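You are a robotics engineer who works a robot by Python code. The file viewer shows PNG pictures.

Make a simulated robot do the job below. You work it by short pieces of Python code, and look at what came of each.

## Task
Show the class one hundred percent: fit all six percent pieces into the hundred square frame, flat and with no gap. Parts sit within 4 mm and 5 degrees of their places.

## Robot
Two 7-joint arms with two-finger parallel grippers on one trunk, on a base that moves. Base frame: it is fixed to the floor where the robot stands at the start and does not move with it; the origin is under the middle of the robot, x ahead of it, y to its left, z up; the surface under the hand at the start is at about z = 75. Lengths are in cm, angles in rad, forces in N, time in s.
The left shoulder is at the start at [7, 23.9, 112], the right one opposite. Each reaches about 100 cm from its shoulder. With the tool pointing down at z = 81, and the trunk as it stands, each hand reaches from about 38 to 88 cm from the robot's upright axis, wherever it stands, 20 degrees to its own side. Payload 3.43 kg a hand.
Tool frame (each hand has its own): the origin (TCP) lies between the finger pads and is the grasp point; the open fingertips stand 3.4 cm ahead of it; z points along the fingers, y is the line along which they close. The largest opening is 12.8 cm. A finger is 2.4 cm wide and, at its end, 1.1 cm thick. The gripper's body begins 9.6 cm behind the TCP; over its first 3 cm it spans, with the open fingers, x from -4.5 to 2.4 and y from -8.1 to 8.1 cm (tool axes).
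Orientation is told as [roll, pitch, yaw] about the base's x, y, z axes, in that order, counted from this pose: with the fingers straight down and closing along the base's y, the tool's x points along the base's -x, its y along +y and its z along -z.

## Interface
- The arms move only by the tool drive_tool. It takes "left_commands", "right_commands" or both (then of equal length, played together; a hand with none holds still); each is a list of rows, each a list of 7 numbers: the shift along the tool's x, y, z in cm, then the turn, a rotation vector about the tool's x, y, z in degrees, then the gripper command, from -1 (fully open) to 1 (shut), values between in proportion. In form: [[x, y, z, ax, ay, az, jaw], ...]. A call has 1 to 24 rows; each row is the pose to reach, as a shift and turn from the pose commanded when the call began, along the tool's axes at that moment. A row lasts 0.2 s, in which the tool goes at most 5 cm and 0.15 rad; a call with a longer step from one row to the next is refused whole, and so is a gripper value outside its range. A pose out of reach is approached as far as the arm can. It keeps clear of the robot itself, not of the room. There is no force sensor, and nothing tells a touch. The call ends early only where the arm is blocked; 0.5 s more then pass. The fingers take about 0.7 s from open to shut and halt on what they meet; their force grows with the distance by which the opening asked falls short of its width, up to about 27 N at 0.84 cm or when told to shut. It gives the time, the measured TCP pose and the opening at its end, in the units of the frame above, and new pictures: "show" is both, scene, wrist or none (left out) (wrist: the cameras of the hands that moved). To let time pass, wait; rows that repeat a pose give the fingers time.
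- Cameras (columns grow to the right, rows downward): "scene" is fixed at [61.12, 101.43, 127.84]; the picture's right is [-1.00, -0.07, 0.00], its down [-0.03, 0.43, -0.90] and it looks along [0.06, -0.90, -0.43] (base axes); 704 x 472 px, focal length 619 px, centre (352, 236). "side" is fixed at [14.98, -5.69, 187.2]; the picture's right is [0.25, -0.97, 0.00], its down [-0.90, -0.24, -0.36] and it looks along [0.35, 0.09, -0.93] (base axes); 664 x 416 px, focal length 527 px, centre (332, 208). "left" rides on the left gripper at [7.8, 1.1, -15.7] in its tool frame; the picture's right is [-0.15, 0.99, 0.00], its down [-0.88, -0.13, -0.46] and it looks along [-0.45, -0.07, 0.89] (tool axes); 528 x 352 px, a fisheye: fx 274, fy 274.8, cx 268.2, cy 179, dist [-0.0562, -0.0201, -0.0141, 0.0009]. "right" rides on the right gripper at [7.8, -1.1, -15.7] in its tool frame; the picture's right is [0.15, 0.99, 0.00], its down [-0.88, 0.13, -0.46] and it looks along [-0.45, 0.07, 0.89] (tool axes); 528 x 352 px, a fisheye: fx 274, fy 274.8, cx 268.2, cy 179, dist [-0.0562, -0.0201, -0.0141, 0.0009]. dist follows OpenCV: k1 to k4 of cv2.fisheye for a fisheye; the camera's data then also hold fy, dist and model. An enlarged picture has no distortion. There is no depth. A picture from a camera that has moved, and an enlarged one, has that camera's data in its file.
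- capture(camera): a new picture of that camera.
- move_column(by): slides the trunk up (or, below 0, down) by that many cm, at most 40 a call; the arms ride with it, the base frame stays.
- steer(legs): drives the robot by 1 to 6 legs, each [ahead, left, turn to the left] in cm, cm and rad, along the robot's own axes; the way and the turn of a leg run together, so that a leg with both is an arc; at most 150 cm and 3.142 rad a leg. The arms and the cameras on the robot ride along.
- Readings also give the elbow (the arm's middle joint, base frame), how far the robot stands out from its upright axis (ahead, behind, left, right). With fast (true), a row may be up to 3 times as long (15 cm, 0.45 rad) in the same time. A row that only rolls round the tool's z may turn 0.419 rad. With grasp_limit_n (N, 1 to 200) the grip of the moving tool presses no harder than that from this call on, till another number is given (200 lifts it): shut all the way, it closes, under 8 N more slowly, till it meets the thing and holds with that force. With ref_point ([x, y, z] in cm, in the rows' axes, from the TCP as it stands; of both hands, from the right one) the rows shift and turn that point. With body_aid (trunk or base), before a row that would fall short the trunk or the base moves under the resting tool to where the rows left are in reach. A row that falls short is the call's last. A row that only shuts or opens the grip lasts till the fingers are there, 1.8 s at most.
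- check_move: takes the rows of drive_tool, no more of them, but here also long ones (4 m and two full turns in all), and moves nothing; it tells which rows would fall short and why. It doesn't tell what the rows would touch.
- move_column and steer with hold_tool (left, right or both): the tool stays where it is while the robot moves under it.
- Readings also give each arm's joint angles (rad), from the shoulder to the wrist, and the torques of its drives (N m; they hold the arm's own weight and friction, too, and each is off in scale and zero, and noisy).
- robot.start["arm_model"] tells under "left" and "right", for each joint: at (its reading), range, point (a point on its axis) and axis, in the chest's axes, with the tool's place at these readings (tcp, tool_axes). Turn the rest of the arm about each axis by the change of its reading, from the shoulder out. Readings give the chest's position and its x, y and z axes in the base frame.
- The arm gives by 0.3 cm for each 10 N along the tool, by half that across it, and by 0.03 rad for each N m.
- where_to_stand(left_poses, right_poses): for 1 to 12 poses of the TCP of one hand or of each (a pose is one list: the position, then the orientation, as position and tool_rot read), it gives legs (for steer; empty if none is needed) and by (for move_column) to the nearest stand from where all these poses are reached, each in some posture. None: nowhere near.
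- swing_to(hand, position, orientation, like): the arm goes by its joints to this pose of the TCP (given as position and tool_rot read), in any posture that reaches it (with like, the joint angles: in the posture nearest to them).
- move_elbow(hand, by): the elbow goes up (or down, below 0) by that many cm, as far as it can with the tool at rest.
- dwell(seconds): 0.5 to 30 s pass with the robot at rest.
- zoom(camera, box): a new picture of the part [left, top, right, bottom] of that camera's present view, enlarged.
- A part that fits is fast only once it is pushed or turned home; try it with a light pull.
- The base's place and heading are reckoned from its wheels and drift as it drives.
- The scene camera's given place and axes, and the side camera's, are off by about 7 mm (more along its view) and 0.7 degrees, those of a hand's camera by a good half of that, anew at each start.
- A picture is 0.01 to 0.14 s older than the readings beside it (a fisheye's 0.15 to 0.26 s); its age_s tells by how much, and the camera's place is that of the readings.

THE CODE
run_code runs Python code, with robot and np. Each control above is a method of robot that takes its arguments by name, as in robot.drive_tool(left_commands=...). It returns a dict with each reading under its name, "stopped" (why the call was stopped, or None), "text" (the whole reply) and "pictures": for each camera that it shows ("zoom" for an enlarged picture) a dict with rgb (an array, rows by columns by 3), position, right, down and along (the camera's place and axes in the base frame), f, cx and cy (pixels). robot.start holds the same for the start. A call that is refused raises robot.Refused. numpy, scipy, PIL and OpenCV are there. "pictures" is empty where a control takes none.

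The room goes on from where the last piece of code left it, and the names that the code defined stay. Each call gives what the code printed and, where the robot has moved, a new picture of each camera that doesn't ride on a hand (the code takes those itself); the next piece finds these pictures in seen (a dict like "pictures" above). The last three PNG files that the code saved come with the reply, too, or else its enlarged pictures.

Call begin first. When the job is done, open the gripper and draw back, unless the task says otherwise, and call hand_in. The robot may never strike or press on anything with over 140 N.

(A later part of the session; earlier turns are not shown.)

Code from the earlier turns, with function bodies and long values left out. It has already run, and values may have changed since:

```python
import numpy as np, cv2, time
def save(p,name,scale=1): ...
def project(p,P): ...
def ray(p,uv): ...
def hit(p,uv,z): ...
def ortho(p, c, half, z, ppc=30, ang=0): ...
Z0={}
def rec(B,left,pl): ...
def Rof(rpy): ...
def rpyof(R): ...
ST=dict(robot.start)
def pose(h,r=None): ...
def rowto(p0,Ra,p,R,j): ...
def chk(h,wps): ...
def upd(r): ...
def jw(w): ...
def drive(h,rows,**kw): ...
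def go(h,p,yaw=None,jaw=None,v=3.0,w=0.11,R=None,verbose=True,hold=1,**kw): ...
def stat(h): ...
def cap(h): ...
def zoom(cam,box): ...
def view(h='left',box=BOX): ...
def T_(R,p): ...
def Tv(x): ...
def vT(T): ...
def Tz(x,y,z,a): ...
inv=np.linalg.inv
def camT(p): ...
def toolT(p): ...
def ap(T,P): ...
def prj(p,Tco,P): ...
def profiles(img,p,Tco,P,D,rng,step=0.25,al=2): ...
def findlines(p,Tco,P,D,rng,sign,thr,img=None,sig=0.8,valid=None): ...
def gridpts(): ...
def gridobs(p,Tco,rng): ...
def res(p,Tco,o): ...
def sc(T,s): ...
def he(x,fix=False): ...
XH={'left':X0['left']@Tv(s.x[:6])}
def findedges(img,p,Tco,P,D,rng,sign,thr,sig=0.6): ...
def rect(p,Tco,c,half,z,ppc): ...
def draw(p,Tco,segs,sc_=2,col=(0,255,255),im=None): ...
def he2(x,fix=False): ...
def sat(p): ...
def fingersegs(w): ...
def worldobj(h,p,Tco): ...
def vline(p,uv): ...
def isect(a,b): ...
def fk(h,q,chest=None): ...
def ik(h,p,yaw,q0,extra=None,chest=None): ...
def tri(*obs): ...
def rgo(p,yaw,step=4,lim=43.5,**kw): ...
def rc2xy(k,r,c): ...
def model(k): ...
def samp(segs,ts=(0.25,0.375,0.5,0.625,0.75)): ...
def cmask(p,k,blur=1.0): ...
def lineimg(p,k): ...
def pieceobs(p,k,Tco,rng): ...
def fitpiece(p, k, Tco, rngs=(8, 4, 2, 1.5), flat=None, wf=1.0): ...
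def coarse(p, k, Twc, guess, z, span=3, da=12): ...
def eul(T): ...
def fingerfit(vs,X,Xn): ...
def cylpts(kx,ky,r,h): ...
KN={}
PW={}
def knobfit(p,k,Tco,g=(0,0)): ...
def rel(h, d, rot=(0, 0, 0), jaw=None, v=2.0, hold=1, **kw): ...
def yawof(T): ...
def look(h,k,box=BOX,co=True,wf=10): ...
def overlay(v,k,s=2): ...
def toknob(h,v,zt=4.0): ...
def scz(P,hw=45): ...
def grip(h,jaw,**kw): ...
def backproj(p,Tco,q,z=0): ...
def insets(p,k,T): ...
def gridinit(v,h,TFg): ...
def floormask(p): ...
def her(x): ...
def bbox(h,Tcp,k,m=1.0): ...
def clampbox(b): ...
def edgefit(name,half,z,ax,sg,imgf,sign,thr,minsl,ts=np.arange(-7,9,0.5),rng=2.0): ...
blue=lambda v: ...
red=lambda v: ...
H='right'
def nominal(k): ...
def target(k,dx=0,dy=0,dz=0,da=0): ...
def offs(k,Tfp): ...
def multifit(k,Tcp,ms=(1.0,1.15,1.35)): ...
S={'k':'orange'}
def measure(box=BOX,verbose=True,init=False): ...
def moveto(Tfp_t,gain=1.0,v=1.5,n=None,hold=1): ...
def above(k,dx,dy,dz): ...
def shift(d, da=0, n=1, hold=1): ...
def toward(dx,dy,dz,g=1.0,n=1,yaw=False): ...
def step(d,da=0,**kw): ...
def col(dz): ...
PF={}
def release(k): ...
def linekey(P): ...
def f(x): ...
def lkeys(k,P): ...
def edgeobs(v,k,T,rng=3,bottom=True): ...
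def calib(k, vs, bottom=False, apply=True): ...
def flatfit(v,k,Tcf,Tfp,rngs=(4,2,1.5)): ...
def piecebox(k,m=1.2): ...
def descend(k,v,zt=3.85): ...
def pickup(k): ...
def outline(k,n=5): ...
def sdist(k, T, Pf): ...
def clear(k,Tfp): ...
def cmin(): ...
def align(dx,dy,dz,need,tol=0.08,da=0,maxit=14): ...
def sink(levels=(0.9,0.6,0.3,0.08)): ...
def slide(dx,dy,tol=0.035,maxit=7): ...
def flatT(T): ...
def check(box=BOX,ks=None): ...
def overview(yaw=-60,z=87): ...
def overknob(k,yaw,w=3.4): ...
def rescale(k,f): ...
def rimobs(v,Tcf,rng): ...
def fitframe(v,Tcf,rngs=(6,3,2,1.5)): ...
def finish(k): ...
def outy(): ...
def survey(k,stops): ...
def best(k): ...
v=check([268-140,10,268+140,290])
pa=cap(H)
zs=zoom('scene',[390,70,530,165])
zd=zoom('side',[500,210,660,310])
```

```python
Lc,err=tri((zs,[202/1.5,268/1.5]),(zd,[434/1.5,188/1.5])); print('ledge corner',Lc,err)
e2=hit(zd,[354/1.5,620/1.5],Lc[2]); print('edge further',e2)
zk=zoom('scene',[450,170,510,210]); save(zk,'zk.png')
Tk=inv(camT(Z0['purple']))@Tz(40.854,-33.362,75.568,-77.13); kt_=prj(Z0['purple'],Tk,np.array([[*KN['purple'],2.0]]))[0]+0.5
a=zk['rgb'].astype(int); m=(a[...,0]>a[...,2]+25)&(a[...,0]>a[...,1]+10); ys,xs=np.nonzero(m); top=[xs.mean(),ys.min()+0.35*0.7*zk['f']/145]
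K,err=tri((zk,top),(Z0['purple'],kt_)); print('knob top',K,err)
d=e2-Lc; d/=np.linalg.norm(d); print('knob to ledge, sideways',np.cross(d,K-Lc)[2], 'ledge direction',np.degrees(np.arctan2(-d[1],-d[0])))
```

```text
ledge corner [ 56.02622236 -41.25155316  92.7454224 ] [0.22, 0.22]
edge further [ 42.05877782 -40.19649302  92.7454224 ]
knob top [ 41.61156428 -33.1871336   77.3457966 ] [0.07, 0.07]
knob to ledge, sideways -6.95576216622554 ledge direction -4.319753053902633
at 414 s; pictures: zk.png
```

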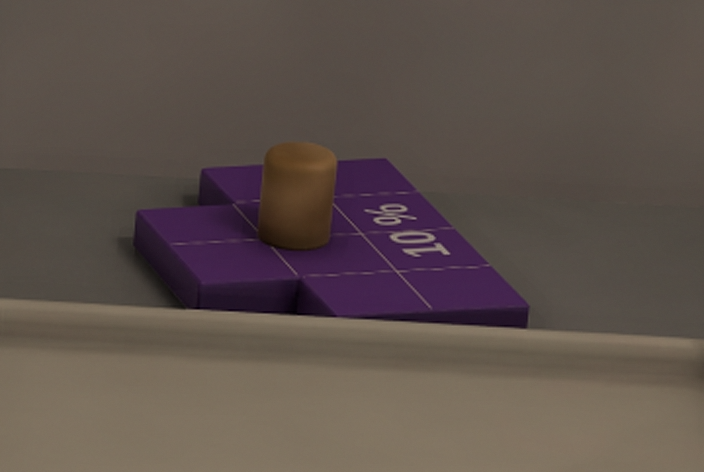

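```python
go(H,(41.2,-27,87),-94.3,v=1.5); v=look(H,'purple',wf=30)
grip(H,jw(3.4)); p=ap(PW['purple'],np.r_[KN['purple'],0])+[0,0.3,9.0]; go(H,p,-94.3,v=1.0); v=look(H,'purple',co=False,wf=30); print(outy())
save(overlay(v,'purple',1),'a.png'); save(zoom('side',[440,230,640,390]),'zd.png',1.5)
```

```text
right t 416.6 [41.23, -27.21, 86.85] [ -0.06  -0.11 -94.02] w 4.98 elb [7.48, -23.61, 105.37] q [1.911, 1.641, -1.751, 1.623, -1.587, 1.731, -1.508] out [47.4, 29.9, 73.1, 76.0]
purple world [ 40.489 -33.246  75.653  -0.01    0.01  -77.38 ] n 47 err 0.034 knob base in tool [-5.8   0.55 11.23]
right t 420.3 [41.44, -32.71, 84.67] [  0.11   0.34 -94.25] w 3.41 elb [8.43, -23.48, 105.51] q [1.855, 1.618, -1.761, 1.429, -1.592, 1.658, -1.677] out [47.6, 29.9, 73.1, 81.0]
purple world [ 40.508 -33.144  75.632   0.01   -0.05  -77.45 ] n 47 err 0.024 knob base in tool [-0.33 -0.14  9.05]
-37.59
at 421 s; pictures: scene, side, a.png, zd.png
```

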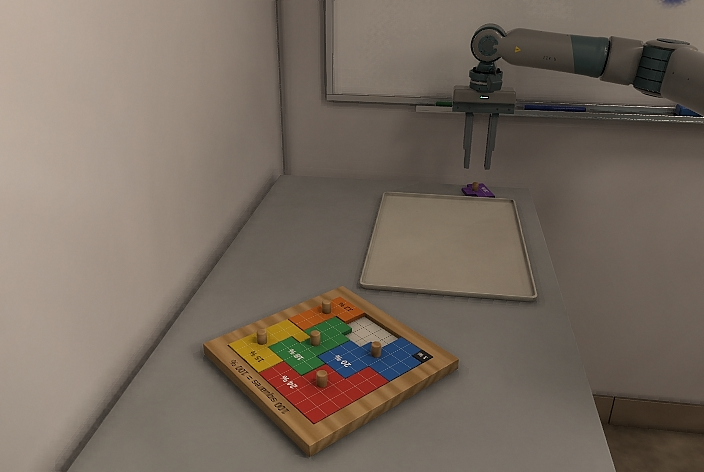

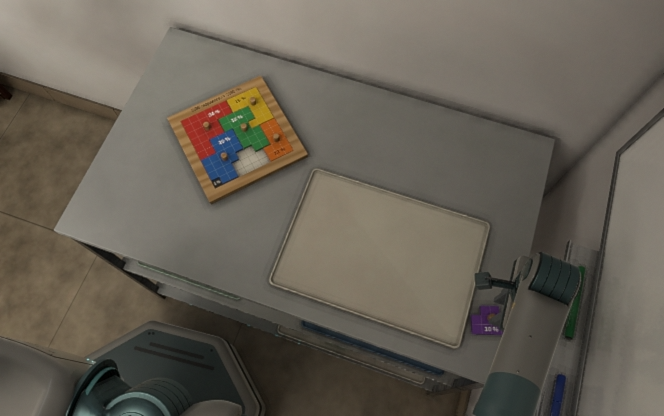

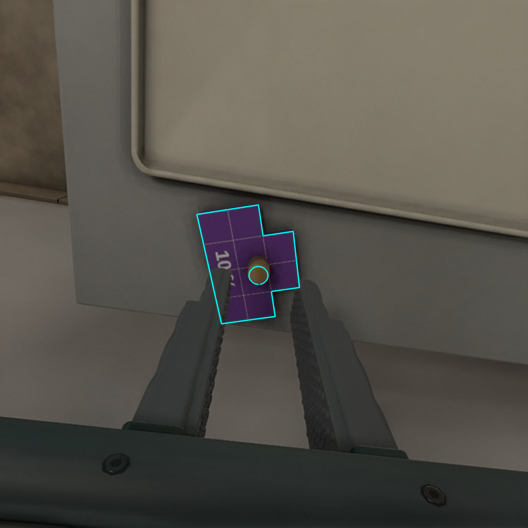

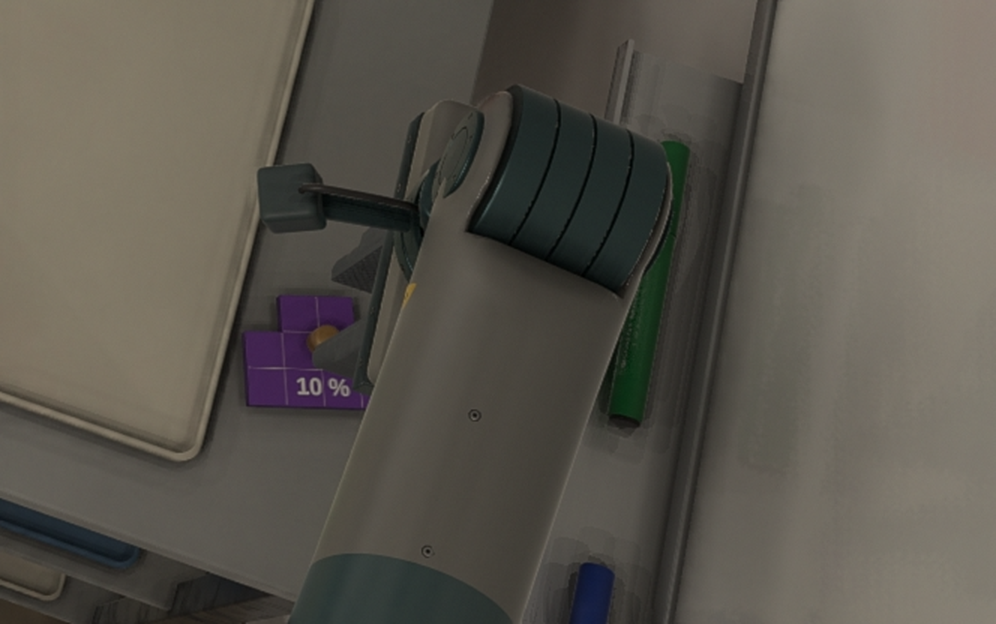

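```python
v=descend('purple',v,zt=4.1); print(outy())
assert np.abs(v['kt']-[0,0,4.1]).max()<0.25
zg=pose(H)[0][2]
v=pickup('purple'); save(overlay({**v,'T':S['Tcp']},'purple',1),'b.png')
rel(H,(1,12,1),v=2)
go(H,(60,-4,87),-94.3,v=2.5); go(H,(73,4,84),-94.3,v=2.5); go(H,(73,4,zg+0.9),-94.3,v=1.0); print(zg)
save(scz((73,4,77),45),'a.png')
```

```text
purple world [ 40.486 -33.309  75.75    0.03   -0.03  -77.41 ] n 42 err 0.033 knob base in tool [0.01 0.14 5.16]
purple world [ 40.433 -33.271  75.71    0.     -0.04  -77.46 ] n 34 err 0.042 knob base in tool [0.06 0.02 4.2 ]
-37.99000000000001
width 1.27
purple world [ 40.451 -33.269  75.681  -0.05    0.    -77.72 ] n 21 err 0.035 knob base in tool [0.02 0.03 4.22]
POOR FIT
in hand change [ 0.012 -0.006 -0.038  0.23  -0.82   0.11 ] 71 0.119 width 1.27 tool<-piece [   0.011    0.03     4.257 -179.93     1.13   163.09 ]
right t 433.0 [60.02, -3.62, 87.03] [  0.29  -0.17 -93.97] w 1.27 elb [29.01, -17.6, 108.76] q [1.744, 1.114, -1.669, 1.627, -1.497, 1.618, -0.979] out [66.5, 29.9, 73.1, 68.3]
right t 435.0 [72.83, 3.75, 83.86] [  0.06  -0.11 -94.19] w 1.27 elb [40.6, -7.55, 107.51] q [1.648, 0.756, -1.651, 1.18, -1.511, 1.566, -1.066] out [79.4, 29.9, 73.2, 58.1]
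right t 436.3 [72.89, 3.96, 80.99] [ -0.06  -0.29 -94.71] w 1.27 elb [40.95, -6.88, 106.11] q [1.606, 0.75, -1.655, 1.176, -1.527, 1.524, -1.058] out [79.6, 29.9, 73.2, 57.9]
79.93
at 436 s; pictures: scene, side, b.png, a.png
```

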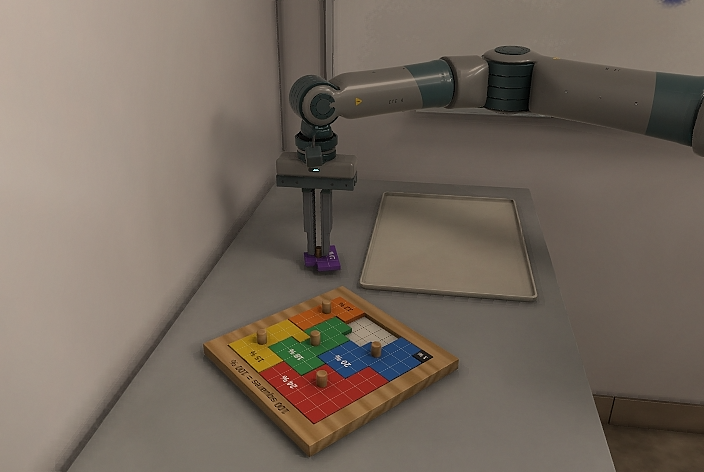

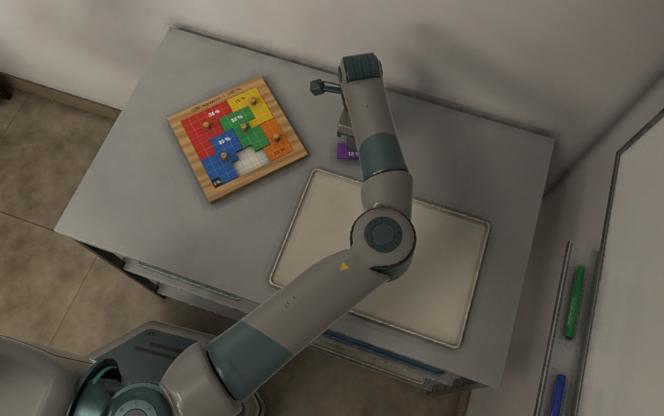

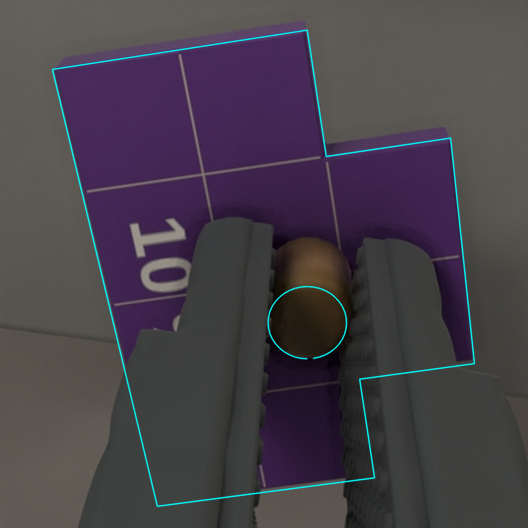

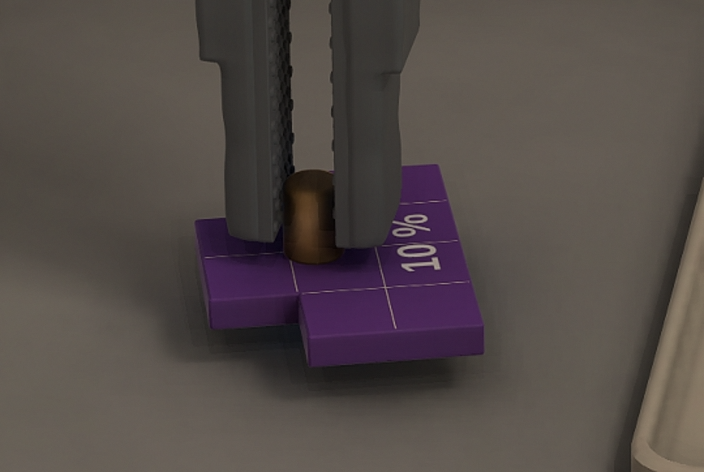

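```python
upd(robot.move_column(by=-(pose(H)[0][2]-zg-0.05))); robot.dwell(seconds=0.5); upd(robot.capture(camera=H)); stat(H)
Tw=T_(*pose(H)[::-1])@XH[H]@S['Tcp']; PW['purple']=Tz(Tw[0,3],Tw[1,3],75.85,yawof(Tw))
grip(H,jw(1.7)); grip(H,jw(3.2)); rel(H,(0,0,6),v=1.5)
vs=survey('purple',[(-110,7,89),(-167.5,6,86)])
v=overknob('purple',-167.5)
save(np.hstack([overlay(vs[1][0],'purple',1),overlay(v,'purple',1)]),'a.png',1.3)
```

```text
right t 437.1 [72.97, 4.0, 80.02] [  0.    -0.17 -94.71] w 1.27 elb [40.83, -7.22, 105.41] q [1.613, 0.75, -1.677, 1.176, -1.515, 1.508, -1.058] out [79.6, 29.9, 73.2, 58.0]
right t 442.4 [69.99, -2.8, 88.96] [  -0.23    0.11 -109.84] w 12.74 elb [36.92, -11.12, 109.21] q [1.738, 0.871, -1.642, 1.203, -1.487, 1.66, -0.881] out [77.8, 29.9, 73.2, 61.7]
purple world [ 72.31    3.747  75.656  -0.01   -0.06  -77.7  ] n 57 err 0.041 knob base in tool [ 7.46  0.63 13.25]
purple world [ 72.305   3.76   75.63   -0.01   -0.06  -77.71 ] n 54 err 0.03 knob base in tool [ 7.46  0.62 13.28]
right t 445.9 [66.33, 2.51, 85.88] [   0.4     0.   -167.76] w 12.74 elb [36.0, -12.25, 108.92] q [1.717, 0.913, -1.672, 1.464, -1.491, 1.597, 0.342] out [76.0, 29.9, 73.2, 63.3]
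purple world [ 72.177   3.715  75.668  -0.1     0.02  -77.76 ] n 57 err 0.047 knob base in tool [ 6.77 -0.01 10.23]
purple world [ 72.18    3.724  75.645  -0.1     0.02  -77.79 ] n 57 err 0.037 knob base in tool [ 6.77 -0.01 10.26]
purple c1:+0.030 c2:+0.012 c3:-0.006 r1:-0.027 r2:+0.008 edges [70, 70, 60, 60] res [0.07, 0.1, 0.07, 0.07]
   z 75.93   z 75.9   z 75.92   z 75.89[ 72.192   3.751  75.887  -0.09    0.03  -77.79 ] knob [-0.025  0.8  ] [-0.   0.8]
right t 451.9 [73.13, 4.06, 82.85] [   0.17   -0.11 -167.65] w 3.36 elb [41.01, -6.87, 107.01] q [1.646, 0.742, -1.663, 1.168, -1.506, 1.553, 0.215] out [82.8, 29.9, 73.2, 57.7]
purple world [ 72.218   3.74   76.015   0.07    0.03  -77.82 ] n 20 err 0.022 knob base in tool [-0.24  0.14  6.86]
POOR FIT
at 452 s; pictures: scene, side, a.png
```

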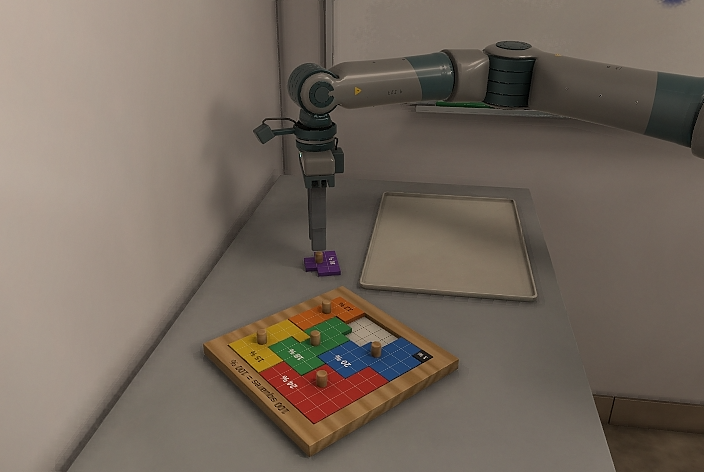

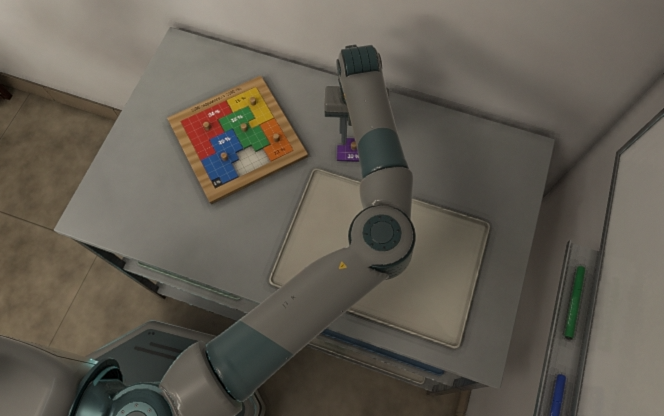

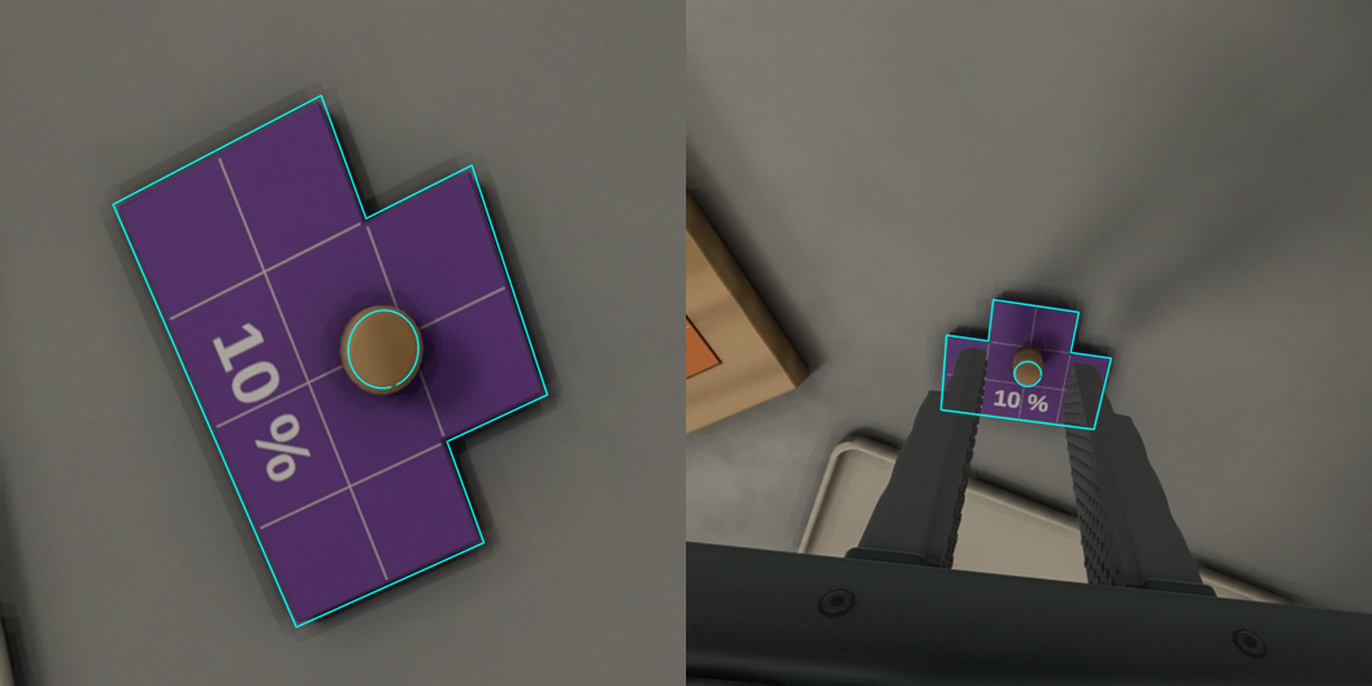

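```python
rel(H,(0,0,2))
p=ap(PW['purple'],np.r_[KN['purple'],0])+[0,0,8.5]; go(H,p,-5)
v=overknob('purple',-5); v=descend('purple',v)
assert np.abs(v['kt']-[0,0,3.85]).max()<0.25
v=pickup('purple'); save(overlay({**v,'T':S['Tcp']},'purple',1),'b.png')
for m in(1.05,1.2,1.5):
    v=zoom(H,clampbox(bbox(H,S['Tcp'],'purple',m))); T,o,e=fitpiece(v,'purple',S['Tcp'],rngs=(2,1.5)); print(len(o[0]),round(e,3),eul(inv(S['Tcp'])@T))
```

```text
right t 459.5 [73.02, 3.91, 84.32] [ 0.23 -0.17 -4.93] w 3.36 elb [40.5, -7.15, 107.27] q [1.632, 0.754, -1.604, 1.178, -1.536, 1.588, -2.621] out [78.0, 29.9, 73.3, 57.8]
right t 460.9 [72.96, 3.9, 82.95] [ 0.17 -0.11 -5.04] w 3.36 elb [40.64, -7.26, 106.6] q [1.613, 0.754, -1.606, 1.18, -1.543, 1.571, -2.62] out [78.0, 29.9, 73.3, 57.9]
purple world [ 72.234   3.916  75.968  -0.08   -0.06  -77.81 ] n 48 err 0.019 knob base in tool [-0.01  0.14  6.95]
purple world [ 72.209   3.902  75.902  -0.     -0.    -77.82 ] n 43 err 0.018 knob base in tool [-0.05 -0.03  5.04]
purple world [ 72.17    3.835  75.892  -0.04   -0.02  -77.76 ] n 38 err 0.02 knob base in tool [ 0.1  -0.03  3.92]
width 1.29
purple world [ 72.195   3.909  75.937   0.03   -0.    -77.61 ] n 32 err 0.018 knob base in tool [0.11 0.07 3.92]
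in hand change [-0.001 -0.005  0.011 -0.06   0.08   0.02 ] 119 0.104 width 1.29 tool<-piece [   0.113    0.065    3.91  -179.82    -0.07  -107.52 ]
37 0.01 [ 0.005  0.001 -0.024 -0.02  -0.01  -0.   ]
40 0.011 [ 0.002  0.001 -0.013 -0.12  -0.01  -0.01 ]
39 0.012 [ 0.002  0.003 -0.016 -0.22  -0.04  -0.01 ]
at 469 s; pictures: scene, side, b.png
```

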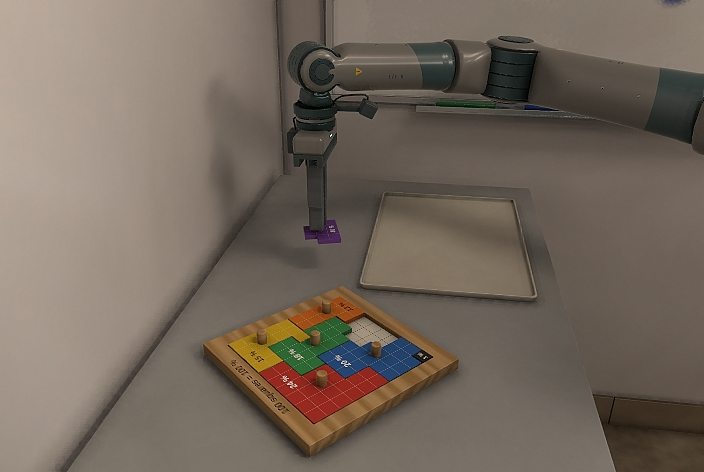

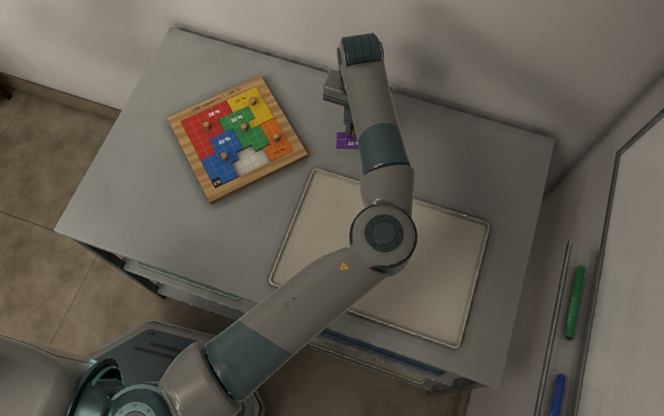

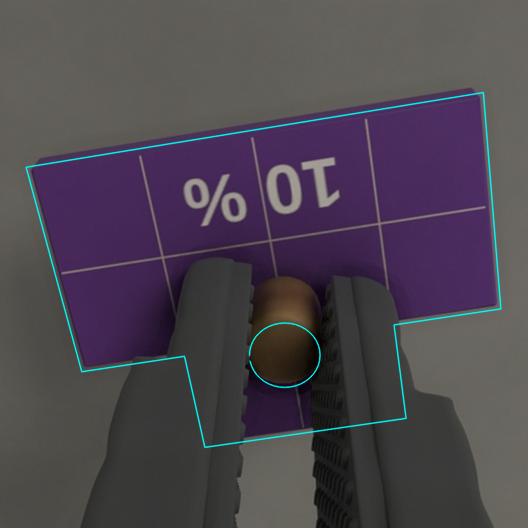

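```python
S['Tcp']=S['Tcp']@Tz(0.002,0.001,-0.012,0)
go(H,(68,16,88),10,v=2.5)
bx,by,ba=0.02,0.065,0
above('purple',bx,by,6); measure()
moveto(target('purple',bx,by,2.6,ba)); measure()
ok=align(bx,by,1.1,0.09,da=ba,maxit=20); print(S['v']['nobs'])
save(S['v'],'a.png',2)
```

```text
right t 470.8 [68.05, 15.74, 87.91] [-0.11 -0.11 10.08] w 1.29 elb [41.52, -5.95, 109.09] q [1.663, 0.71, -1.562, 1.491, -1.511, 1.642, -2.525] out [73.4, 29.9, 73.4, 56.7]
right t 472.4 [63.88, 27.28, 87.41] [ 0.17  0.23 25.5 ] w 1.29 elb [44.95, -0.96, 108.78] q [1.644, 0.574, -1.539, 1.639, -1.503, 1.637, -2.51] out [69.4, 29.9, 73.4, 51.6]
off [-0.196  0.156  6.301] [-0.04  0.24 -0.2 ] | grid 407 0.017 | slip [-0.    0.01 -0.02] [-1.   0.2  0.1] | F [ 68.652  31.542  76.363 -46.76 ]
off [0.269 0.003 2.457] [-0.02 -0.49  0.3 ] | grid 388 0.015 | slip [-0.    0.01 -0.01] [-0.5  0.1  0. ] | F [ 68.578  31.597  76.332 -46.69 ]
off [-0.071  0.041  1.24 ] [-0.16  0.21 -0.2 ] | grid 379 0.015 | slip [-0.    0.01 -0.01] [-0.3 -0.1 -0. ] | F [ 68.626  31.627  76.298 -46.71 ]
off [0.013 0.092 1.14 ] [-0.15  0.19 -0.21] | grid 381 0.013 | slip [-0.    0.01 -0.01] [-0.3 -0.1 -0. ] | F [ 68.553  31.586  76.392 -46.76 ]
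aligned {'wall': 0.138, 'orange': 0.165, 'blue': 0.101, 'green': 0.102}
[(1, 1.1), (75, 0.04), (69, 0.06), (14, 0.05), (96, 0.04), (94, 0.03), (32, 0.05)]
at 478 s; pictures: scene, side, a.png
```

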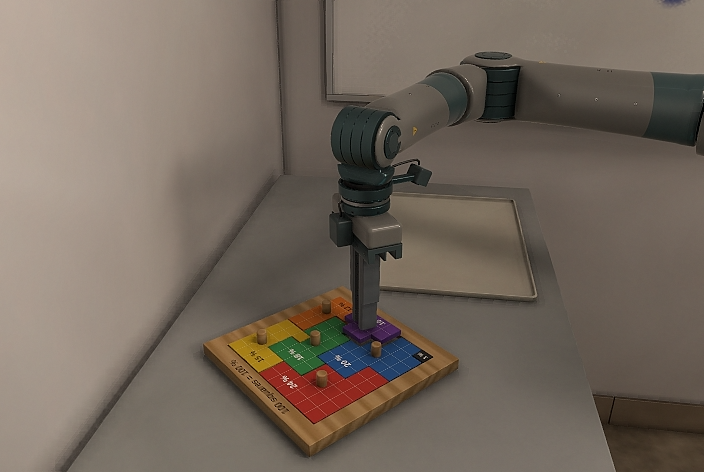

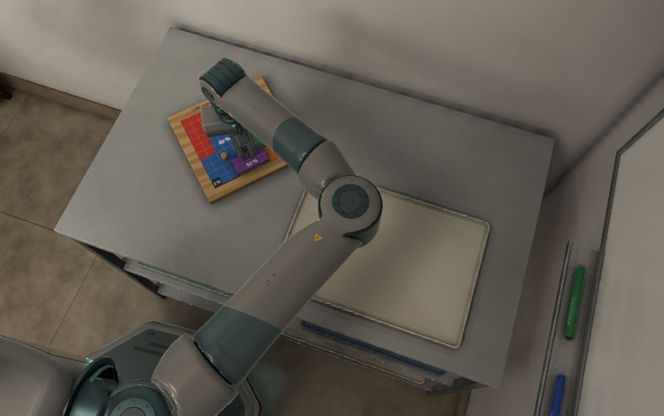

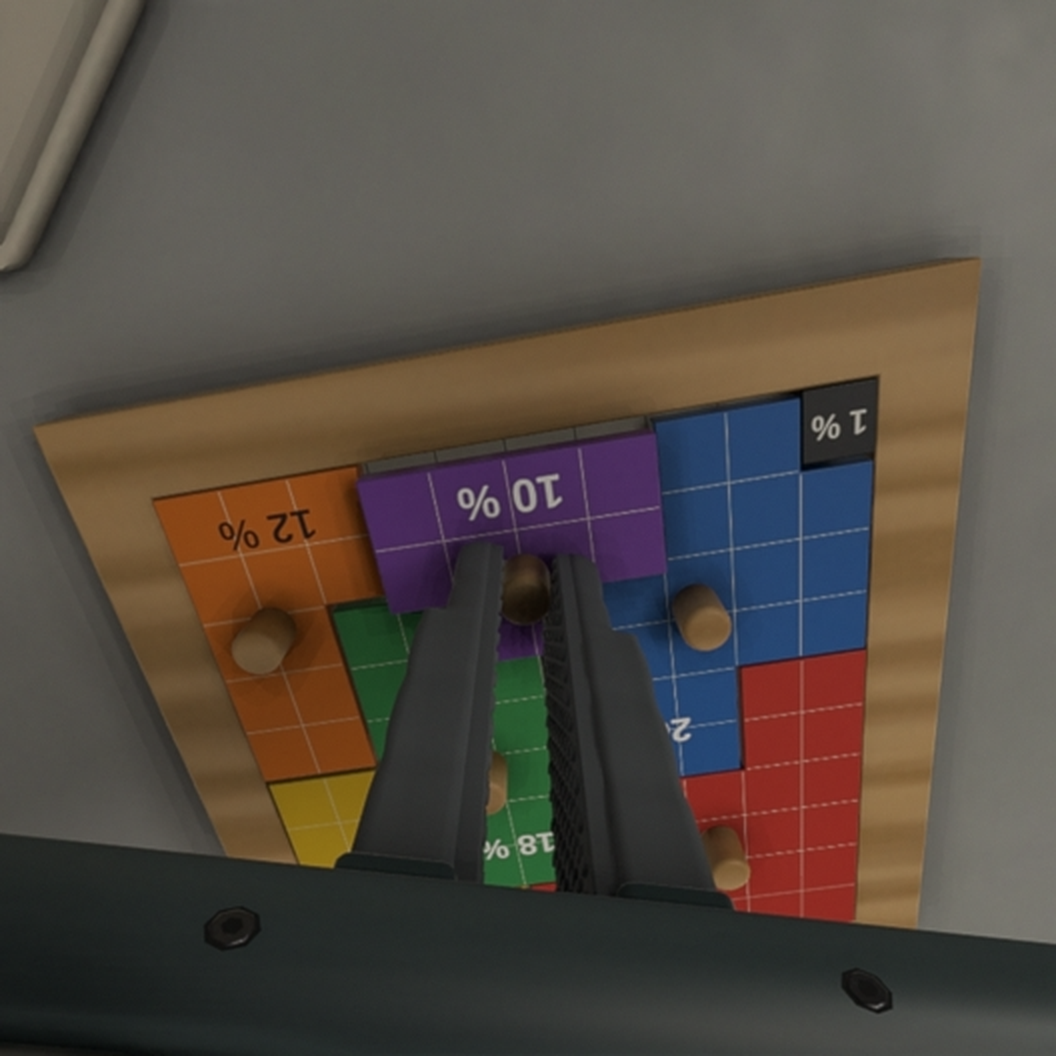

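```python
ok=sink((0.88,0.65,0.35,0.08))
if ok:
    save(scz(ap(S['TF'],[0,-6,1]),50),'b.png',1.3)
    finish('purple'); v=overview(-100); v=check([268-140,10,268+140,290]); save(v,'a.png',2)
```

```text
column -0.26 -> moved [ 0.014 -0.021 -0.198 -0.021  0.014  0.001]  off [ 0.027  0.071  0.942 -0.174  0.207 -0.204] slip [-0.    0.01 -0.01] [-0.4  0.   0. ]
column -0.292 -> moved [ 0.022 -0.021 -0.264  0.034 -0.015  0.001]  off [ 0.049  0.05   0.677 -0.14   0.193 -0.203] slip [-0.    0.01 -0.01] [-0.2  0.   0. ]
column -0.327 -> moved [-0.029 -0.004 -0.359 -0.014  0.008  0.004]  off [ 0.02   0.046  0.318 -0.154  0.2   -0.199] slip [-0.    0.01 -0.01] [-0.2 -0.1 -0. ]
column -0.238 -> moved [ 0.03  -0.017 -0.293  0.01  -0.027 -0.001]  off [ 0.05   0.029  0.025 -0.144  0.173 -0.2  ] slip [-0.  0.  0.] [ 0.  -0.1 -0. ]
{'wall': 0.075, 'orange': 0.128, 'blue': 0.165, 'green': 0.116}
frame [ 68.604  31.522  76.324  -0.     -0.02  -46.85 ] 745 0.013
   orange flat [ 0.062 -0.077 -0.015] 69 0.044 free [ 0.1  -0.11 -0.08 -0.14  0.45 -0.16]
   yellow flat [ 0.038  0.003 -0.27 ] 82 0.026 free [ 0.03  0.    0.01  0.01 -0.02 -0.27]
   red flat [-0.061  0.065 -0.015] 170 0.034 free [-0.06  0.07  0.02  0.03 -0.04 -0.01]
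   blue flat [-0.025  0.091 -0.015] 108 0.016 free [-0.03  0.09  0.01  0.1  -0.   -0.  ]
   green flat [ 0.062  0.073 -0.048] 107 0.03 free [ 0.07  0.07 -0.02  0.    0.06 -0.05]
   purple flat [ 0.048  0.04  -0.209] 48 0.04 free [ 0.03  0.07  0.06  0.1   0.05 -0.21]
frame [ 68.603  31.52   76.324   0.01   -0.01  -46.85 ] 745 0.011
   orange flat [ 0.063 -0.075 -0.015] 69 0.042 free [ 0.11 -0.11 -0.08 -0.24  0.36 -0.18]
   yellow flat [ 0.036  0.005 -0.279] 82 0.022 free [ 0.03  0.    0.    0.03 -0.02 -0.27]
   red flat [-0.06   0.067 -0.015] 169 0.024 free [-0.06  0.07  0.01 -0.01 -0.06 -0.01]
   blue flat [-0.025  0.094 -0.018] 108 0.019 free [-0.02  0.1   0.01  0.07 -0.03 -0.  ]
   green flat [ 0.062  0.076 -0.046] 107 0.026 free [ 0.07  0.07 -0.02 -0.02  0.07 -0.05]
   purple flat [ 0.049  0.041 -0.221] 49 0.043 free [ 0.04  0.07  0.05  0.07  0.02 -0.22]
at 493 s; pictures: scene, side, b.png, a.png
```

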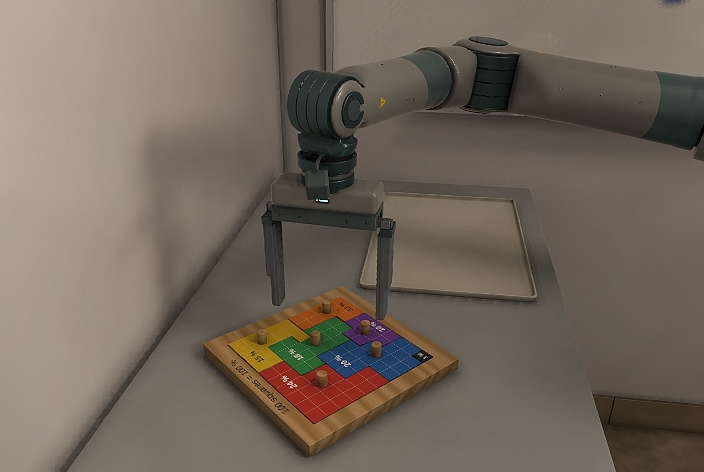

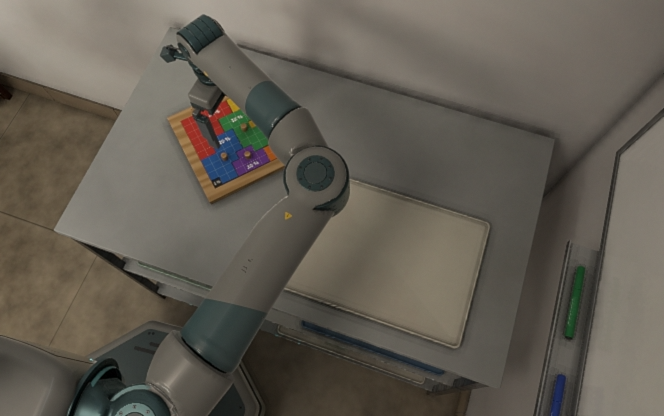

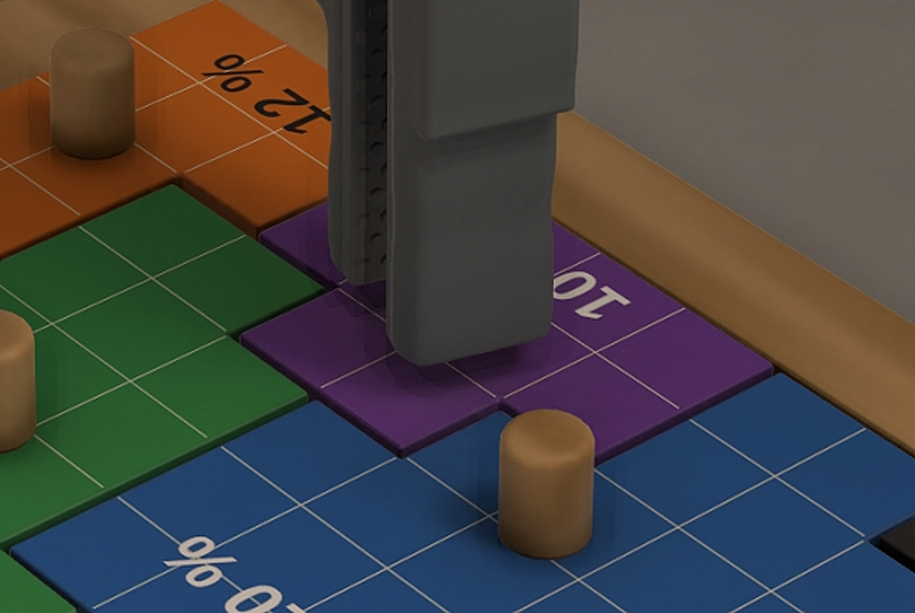

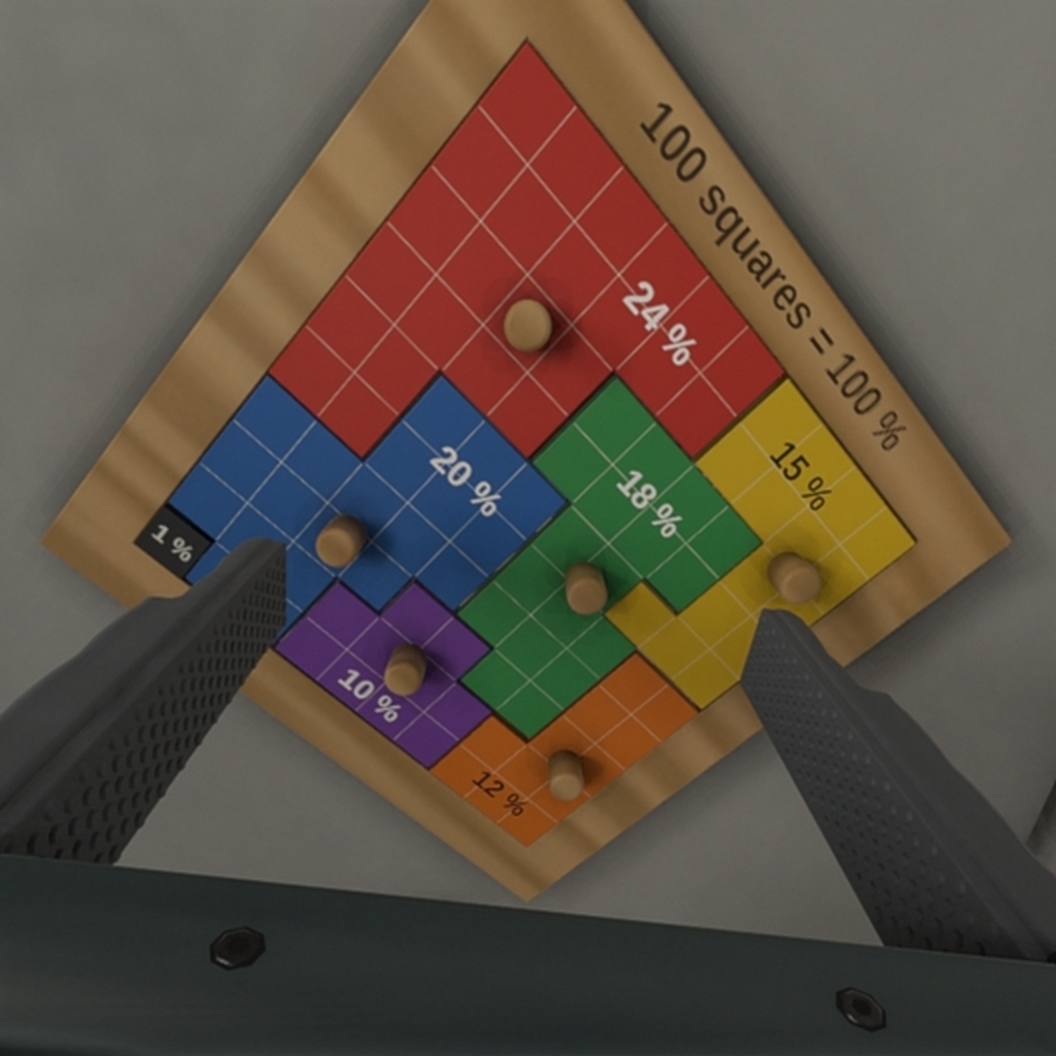

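```python
rel(H,(0,0,8)); go(H,(55,5,102),-40,jaw=-1); grip('left',-1); upd(robot.dwell(seconds=2))
print(ST['left_position'],ST['left_width'],ST['right_position'],ST['right_width'])
save(zoom('scene',[195,280,465,461]),'a.png',1.5); save(zoom('side',[140,68,340,210]),'b.png',1.5)
```

```text
right t 498.1 [55.05, 4.87, 102.1] [  0.52   0.06 -40.16] w 12.79 elb [29.83, -15.67, 114.85] q [1.97, 1.038, -1.56, 1.77, -1.292, 1.862, -1.655] out [61.3, 29.9, 73.4, 66.6]
[37.42, 85.45, 96.17] 12.8 [55.13, 4.84, 102.15] 12.79
at 502 s; pictures: scene, side, a.png, b.png
```

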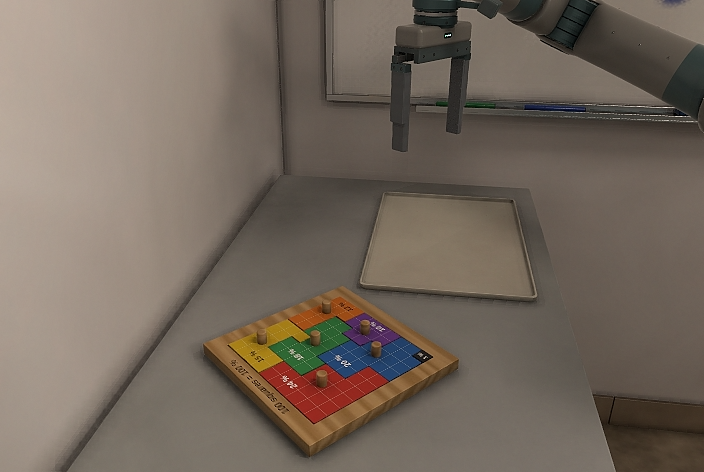

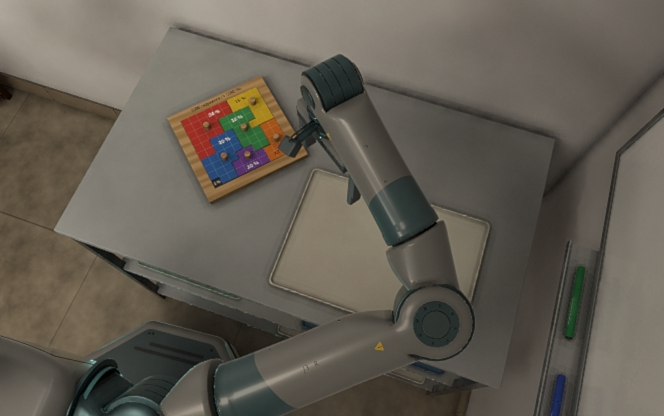

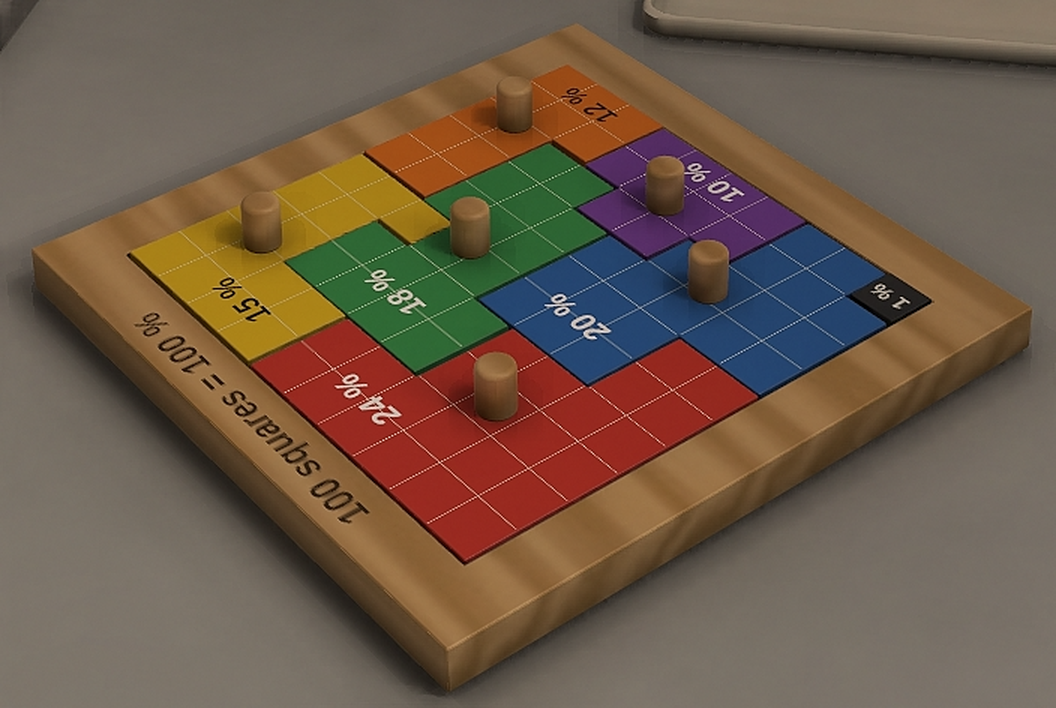

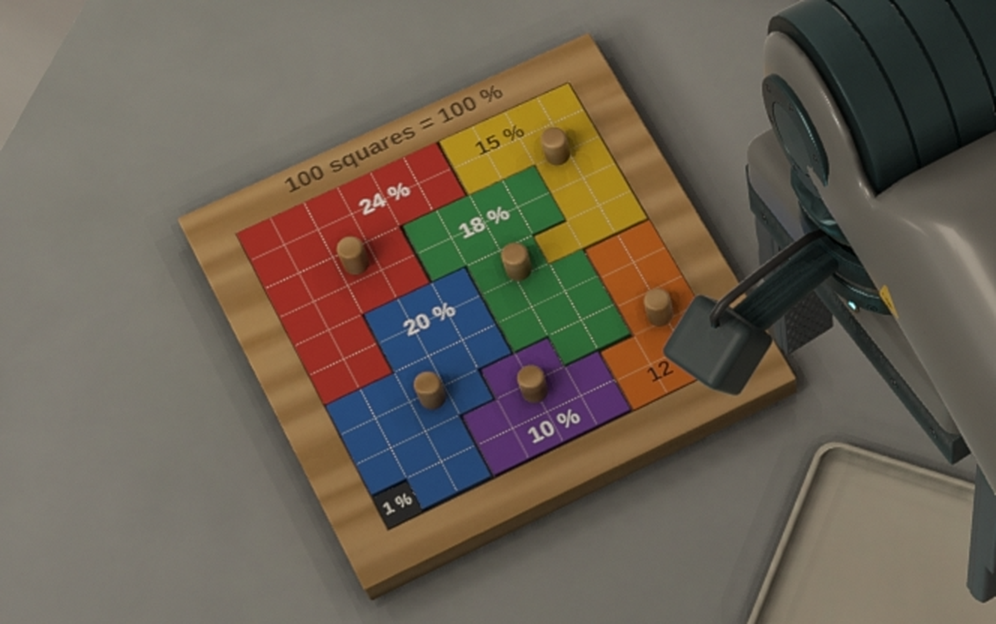

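Request:
hand_in()

```text
Handed in.
```

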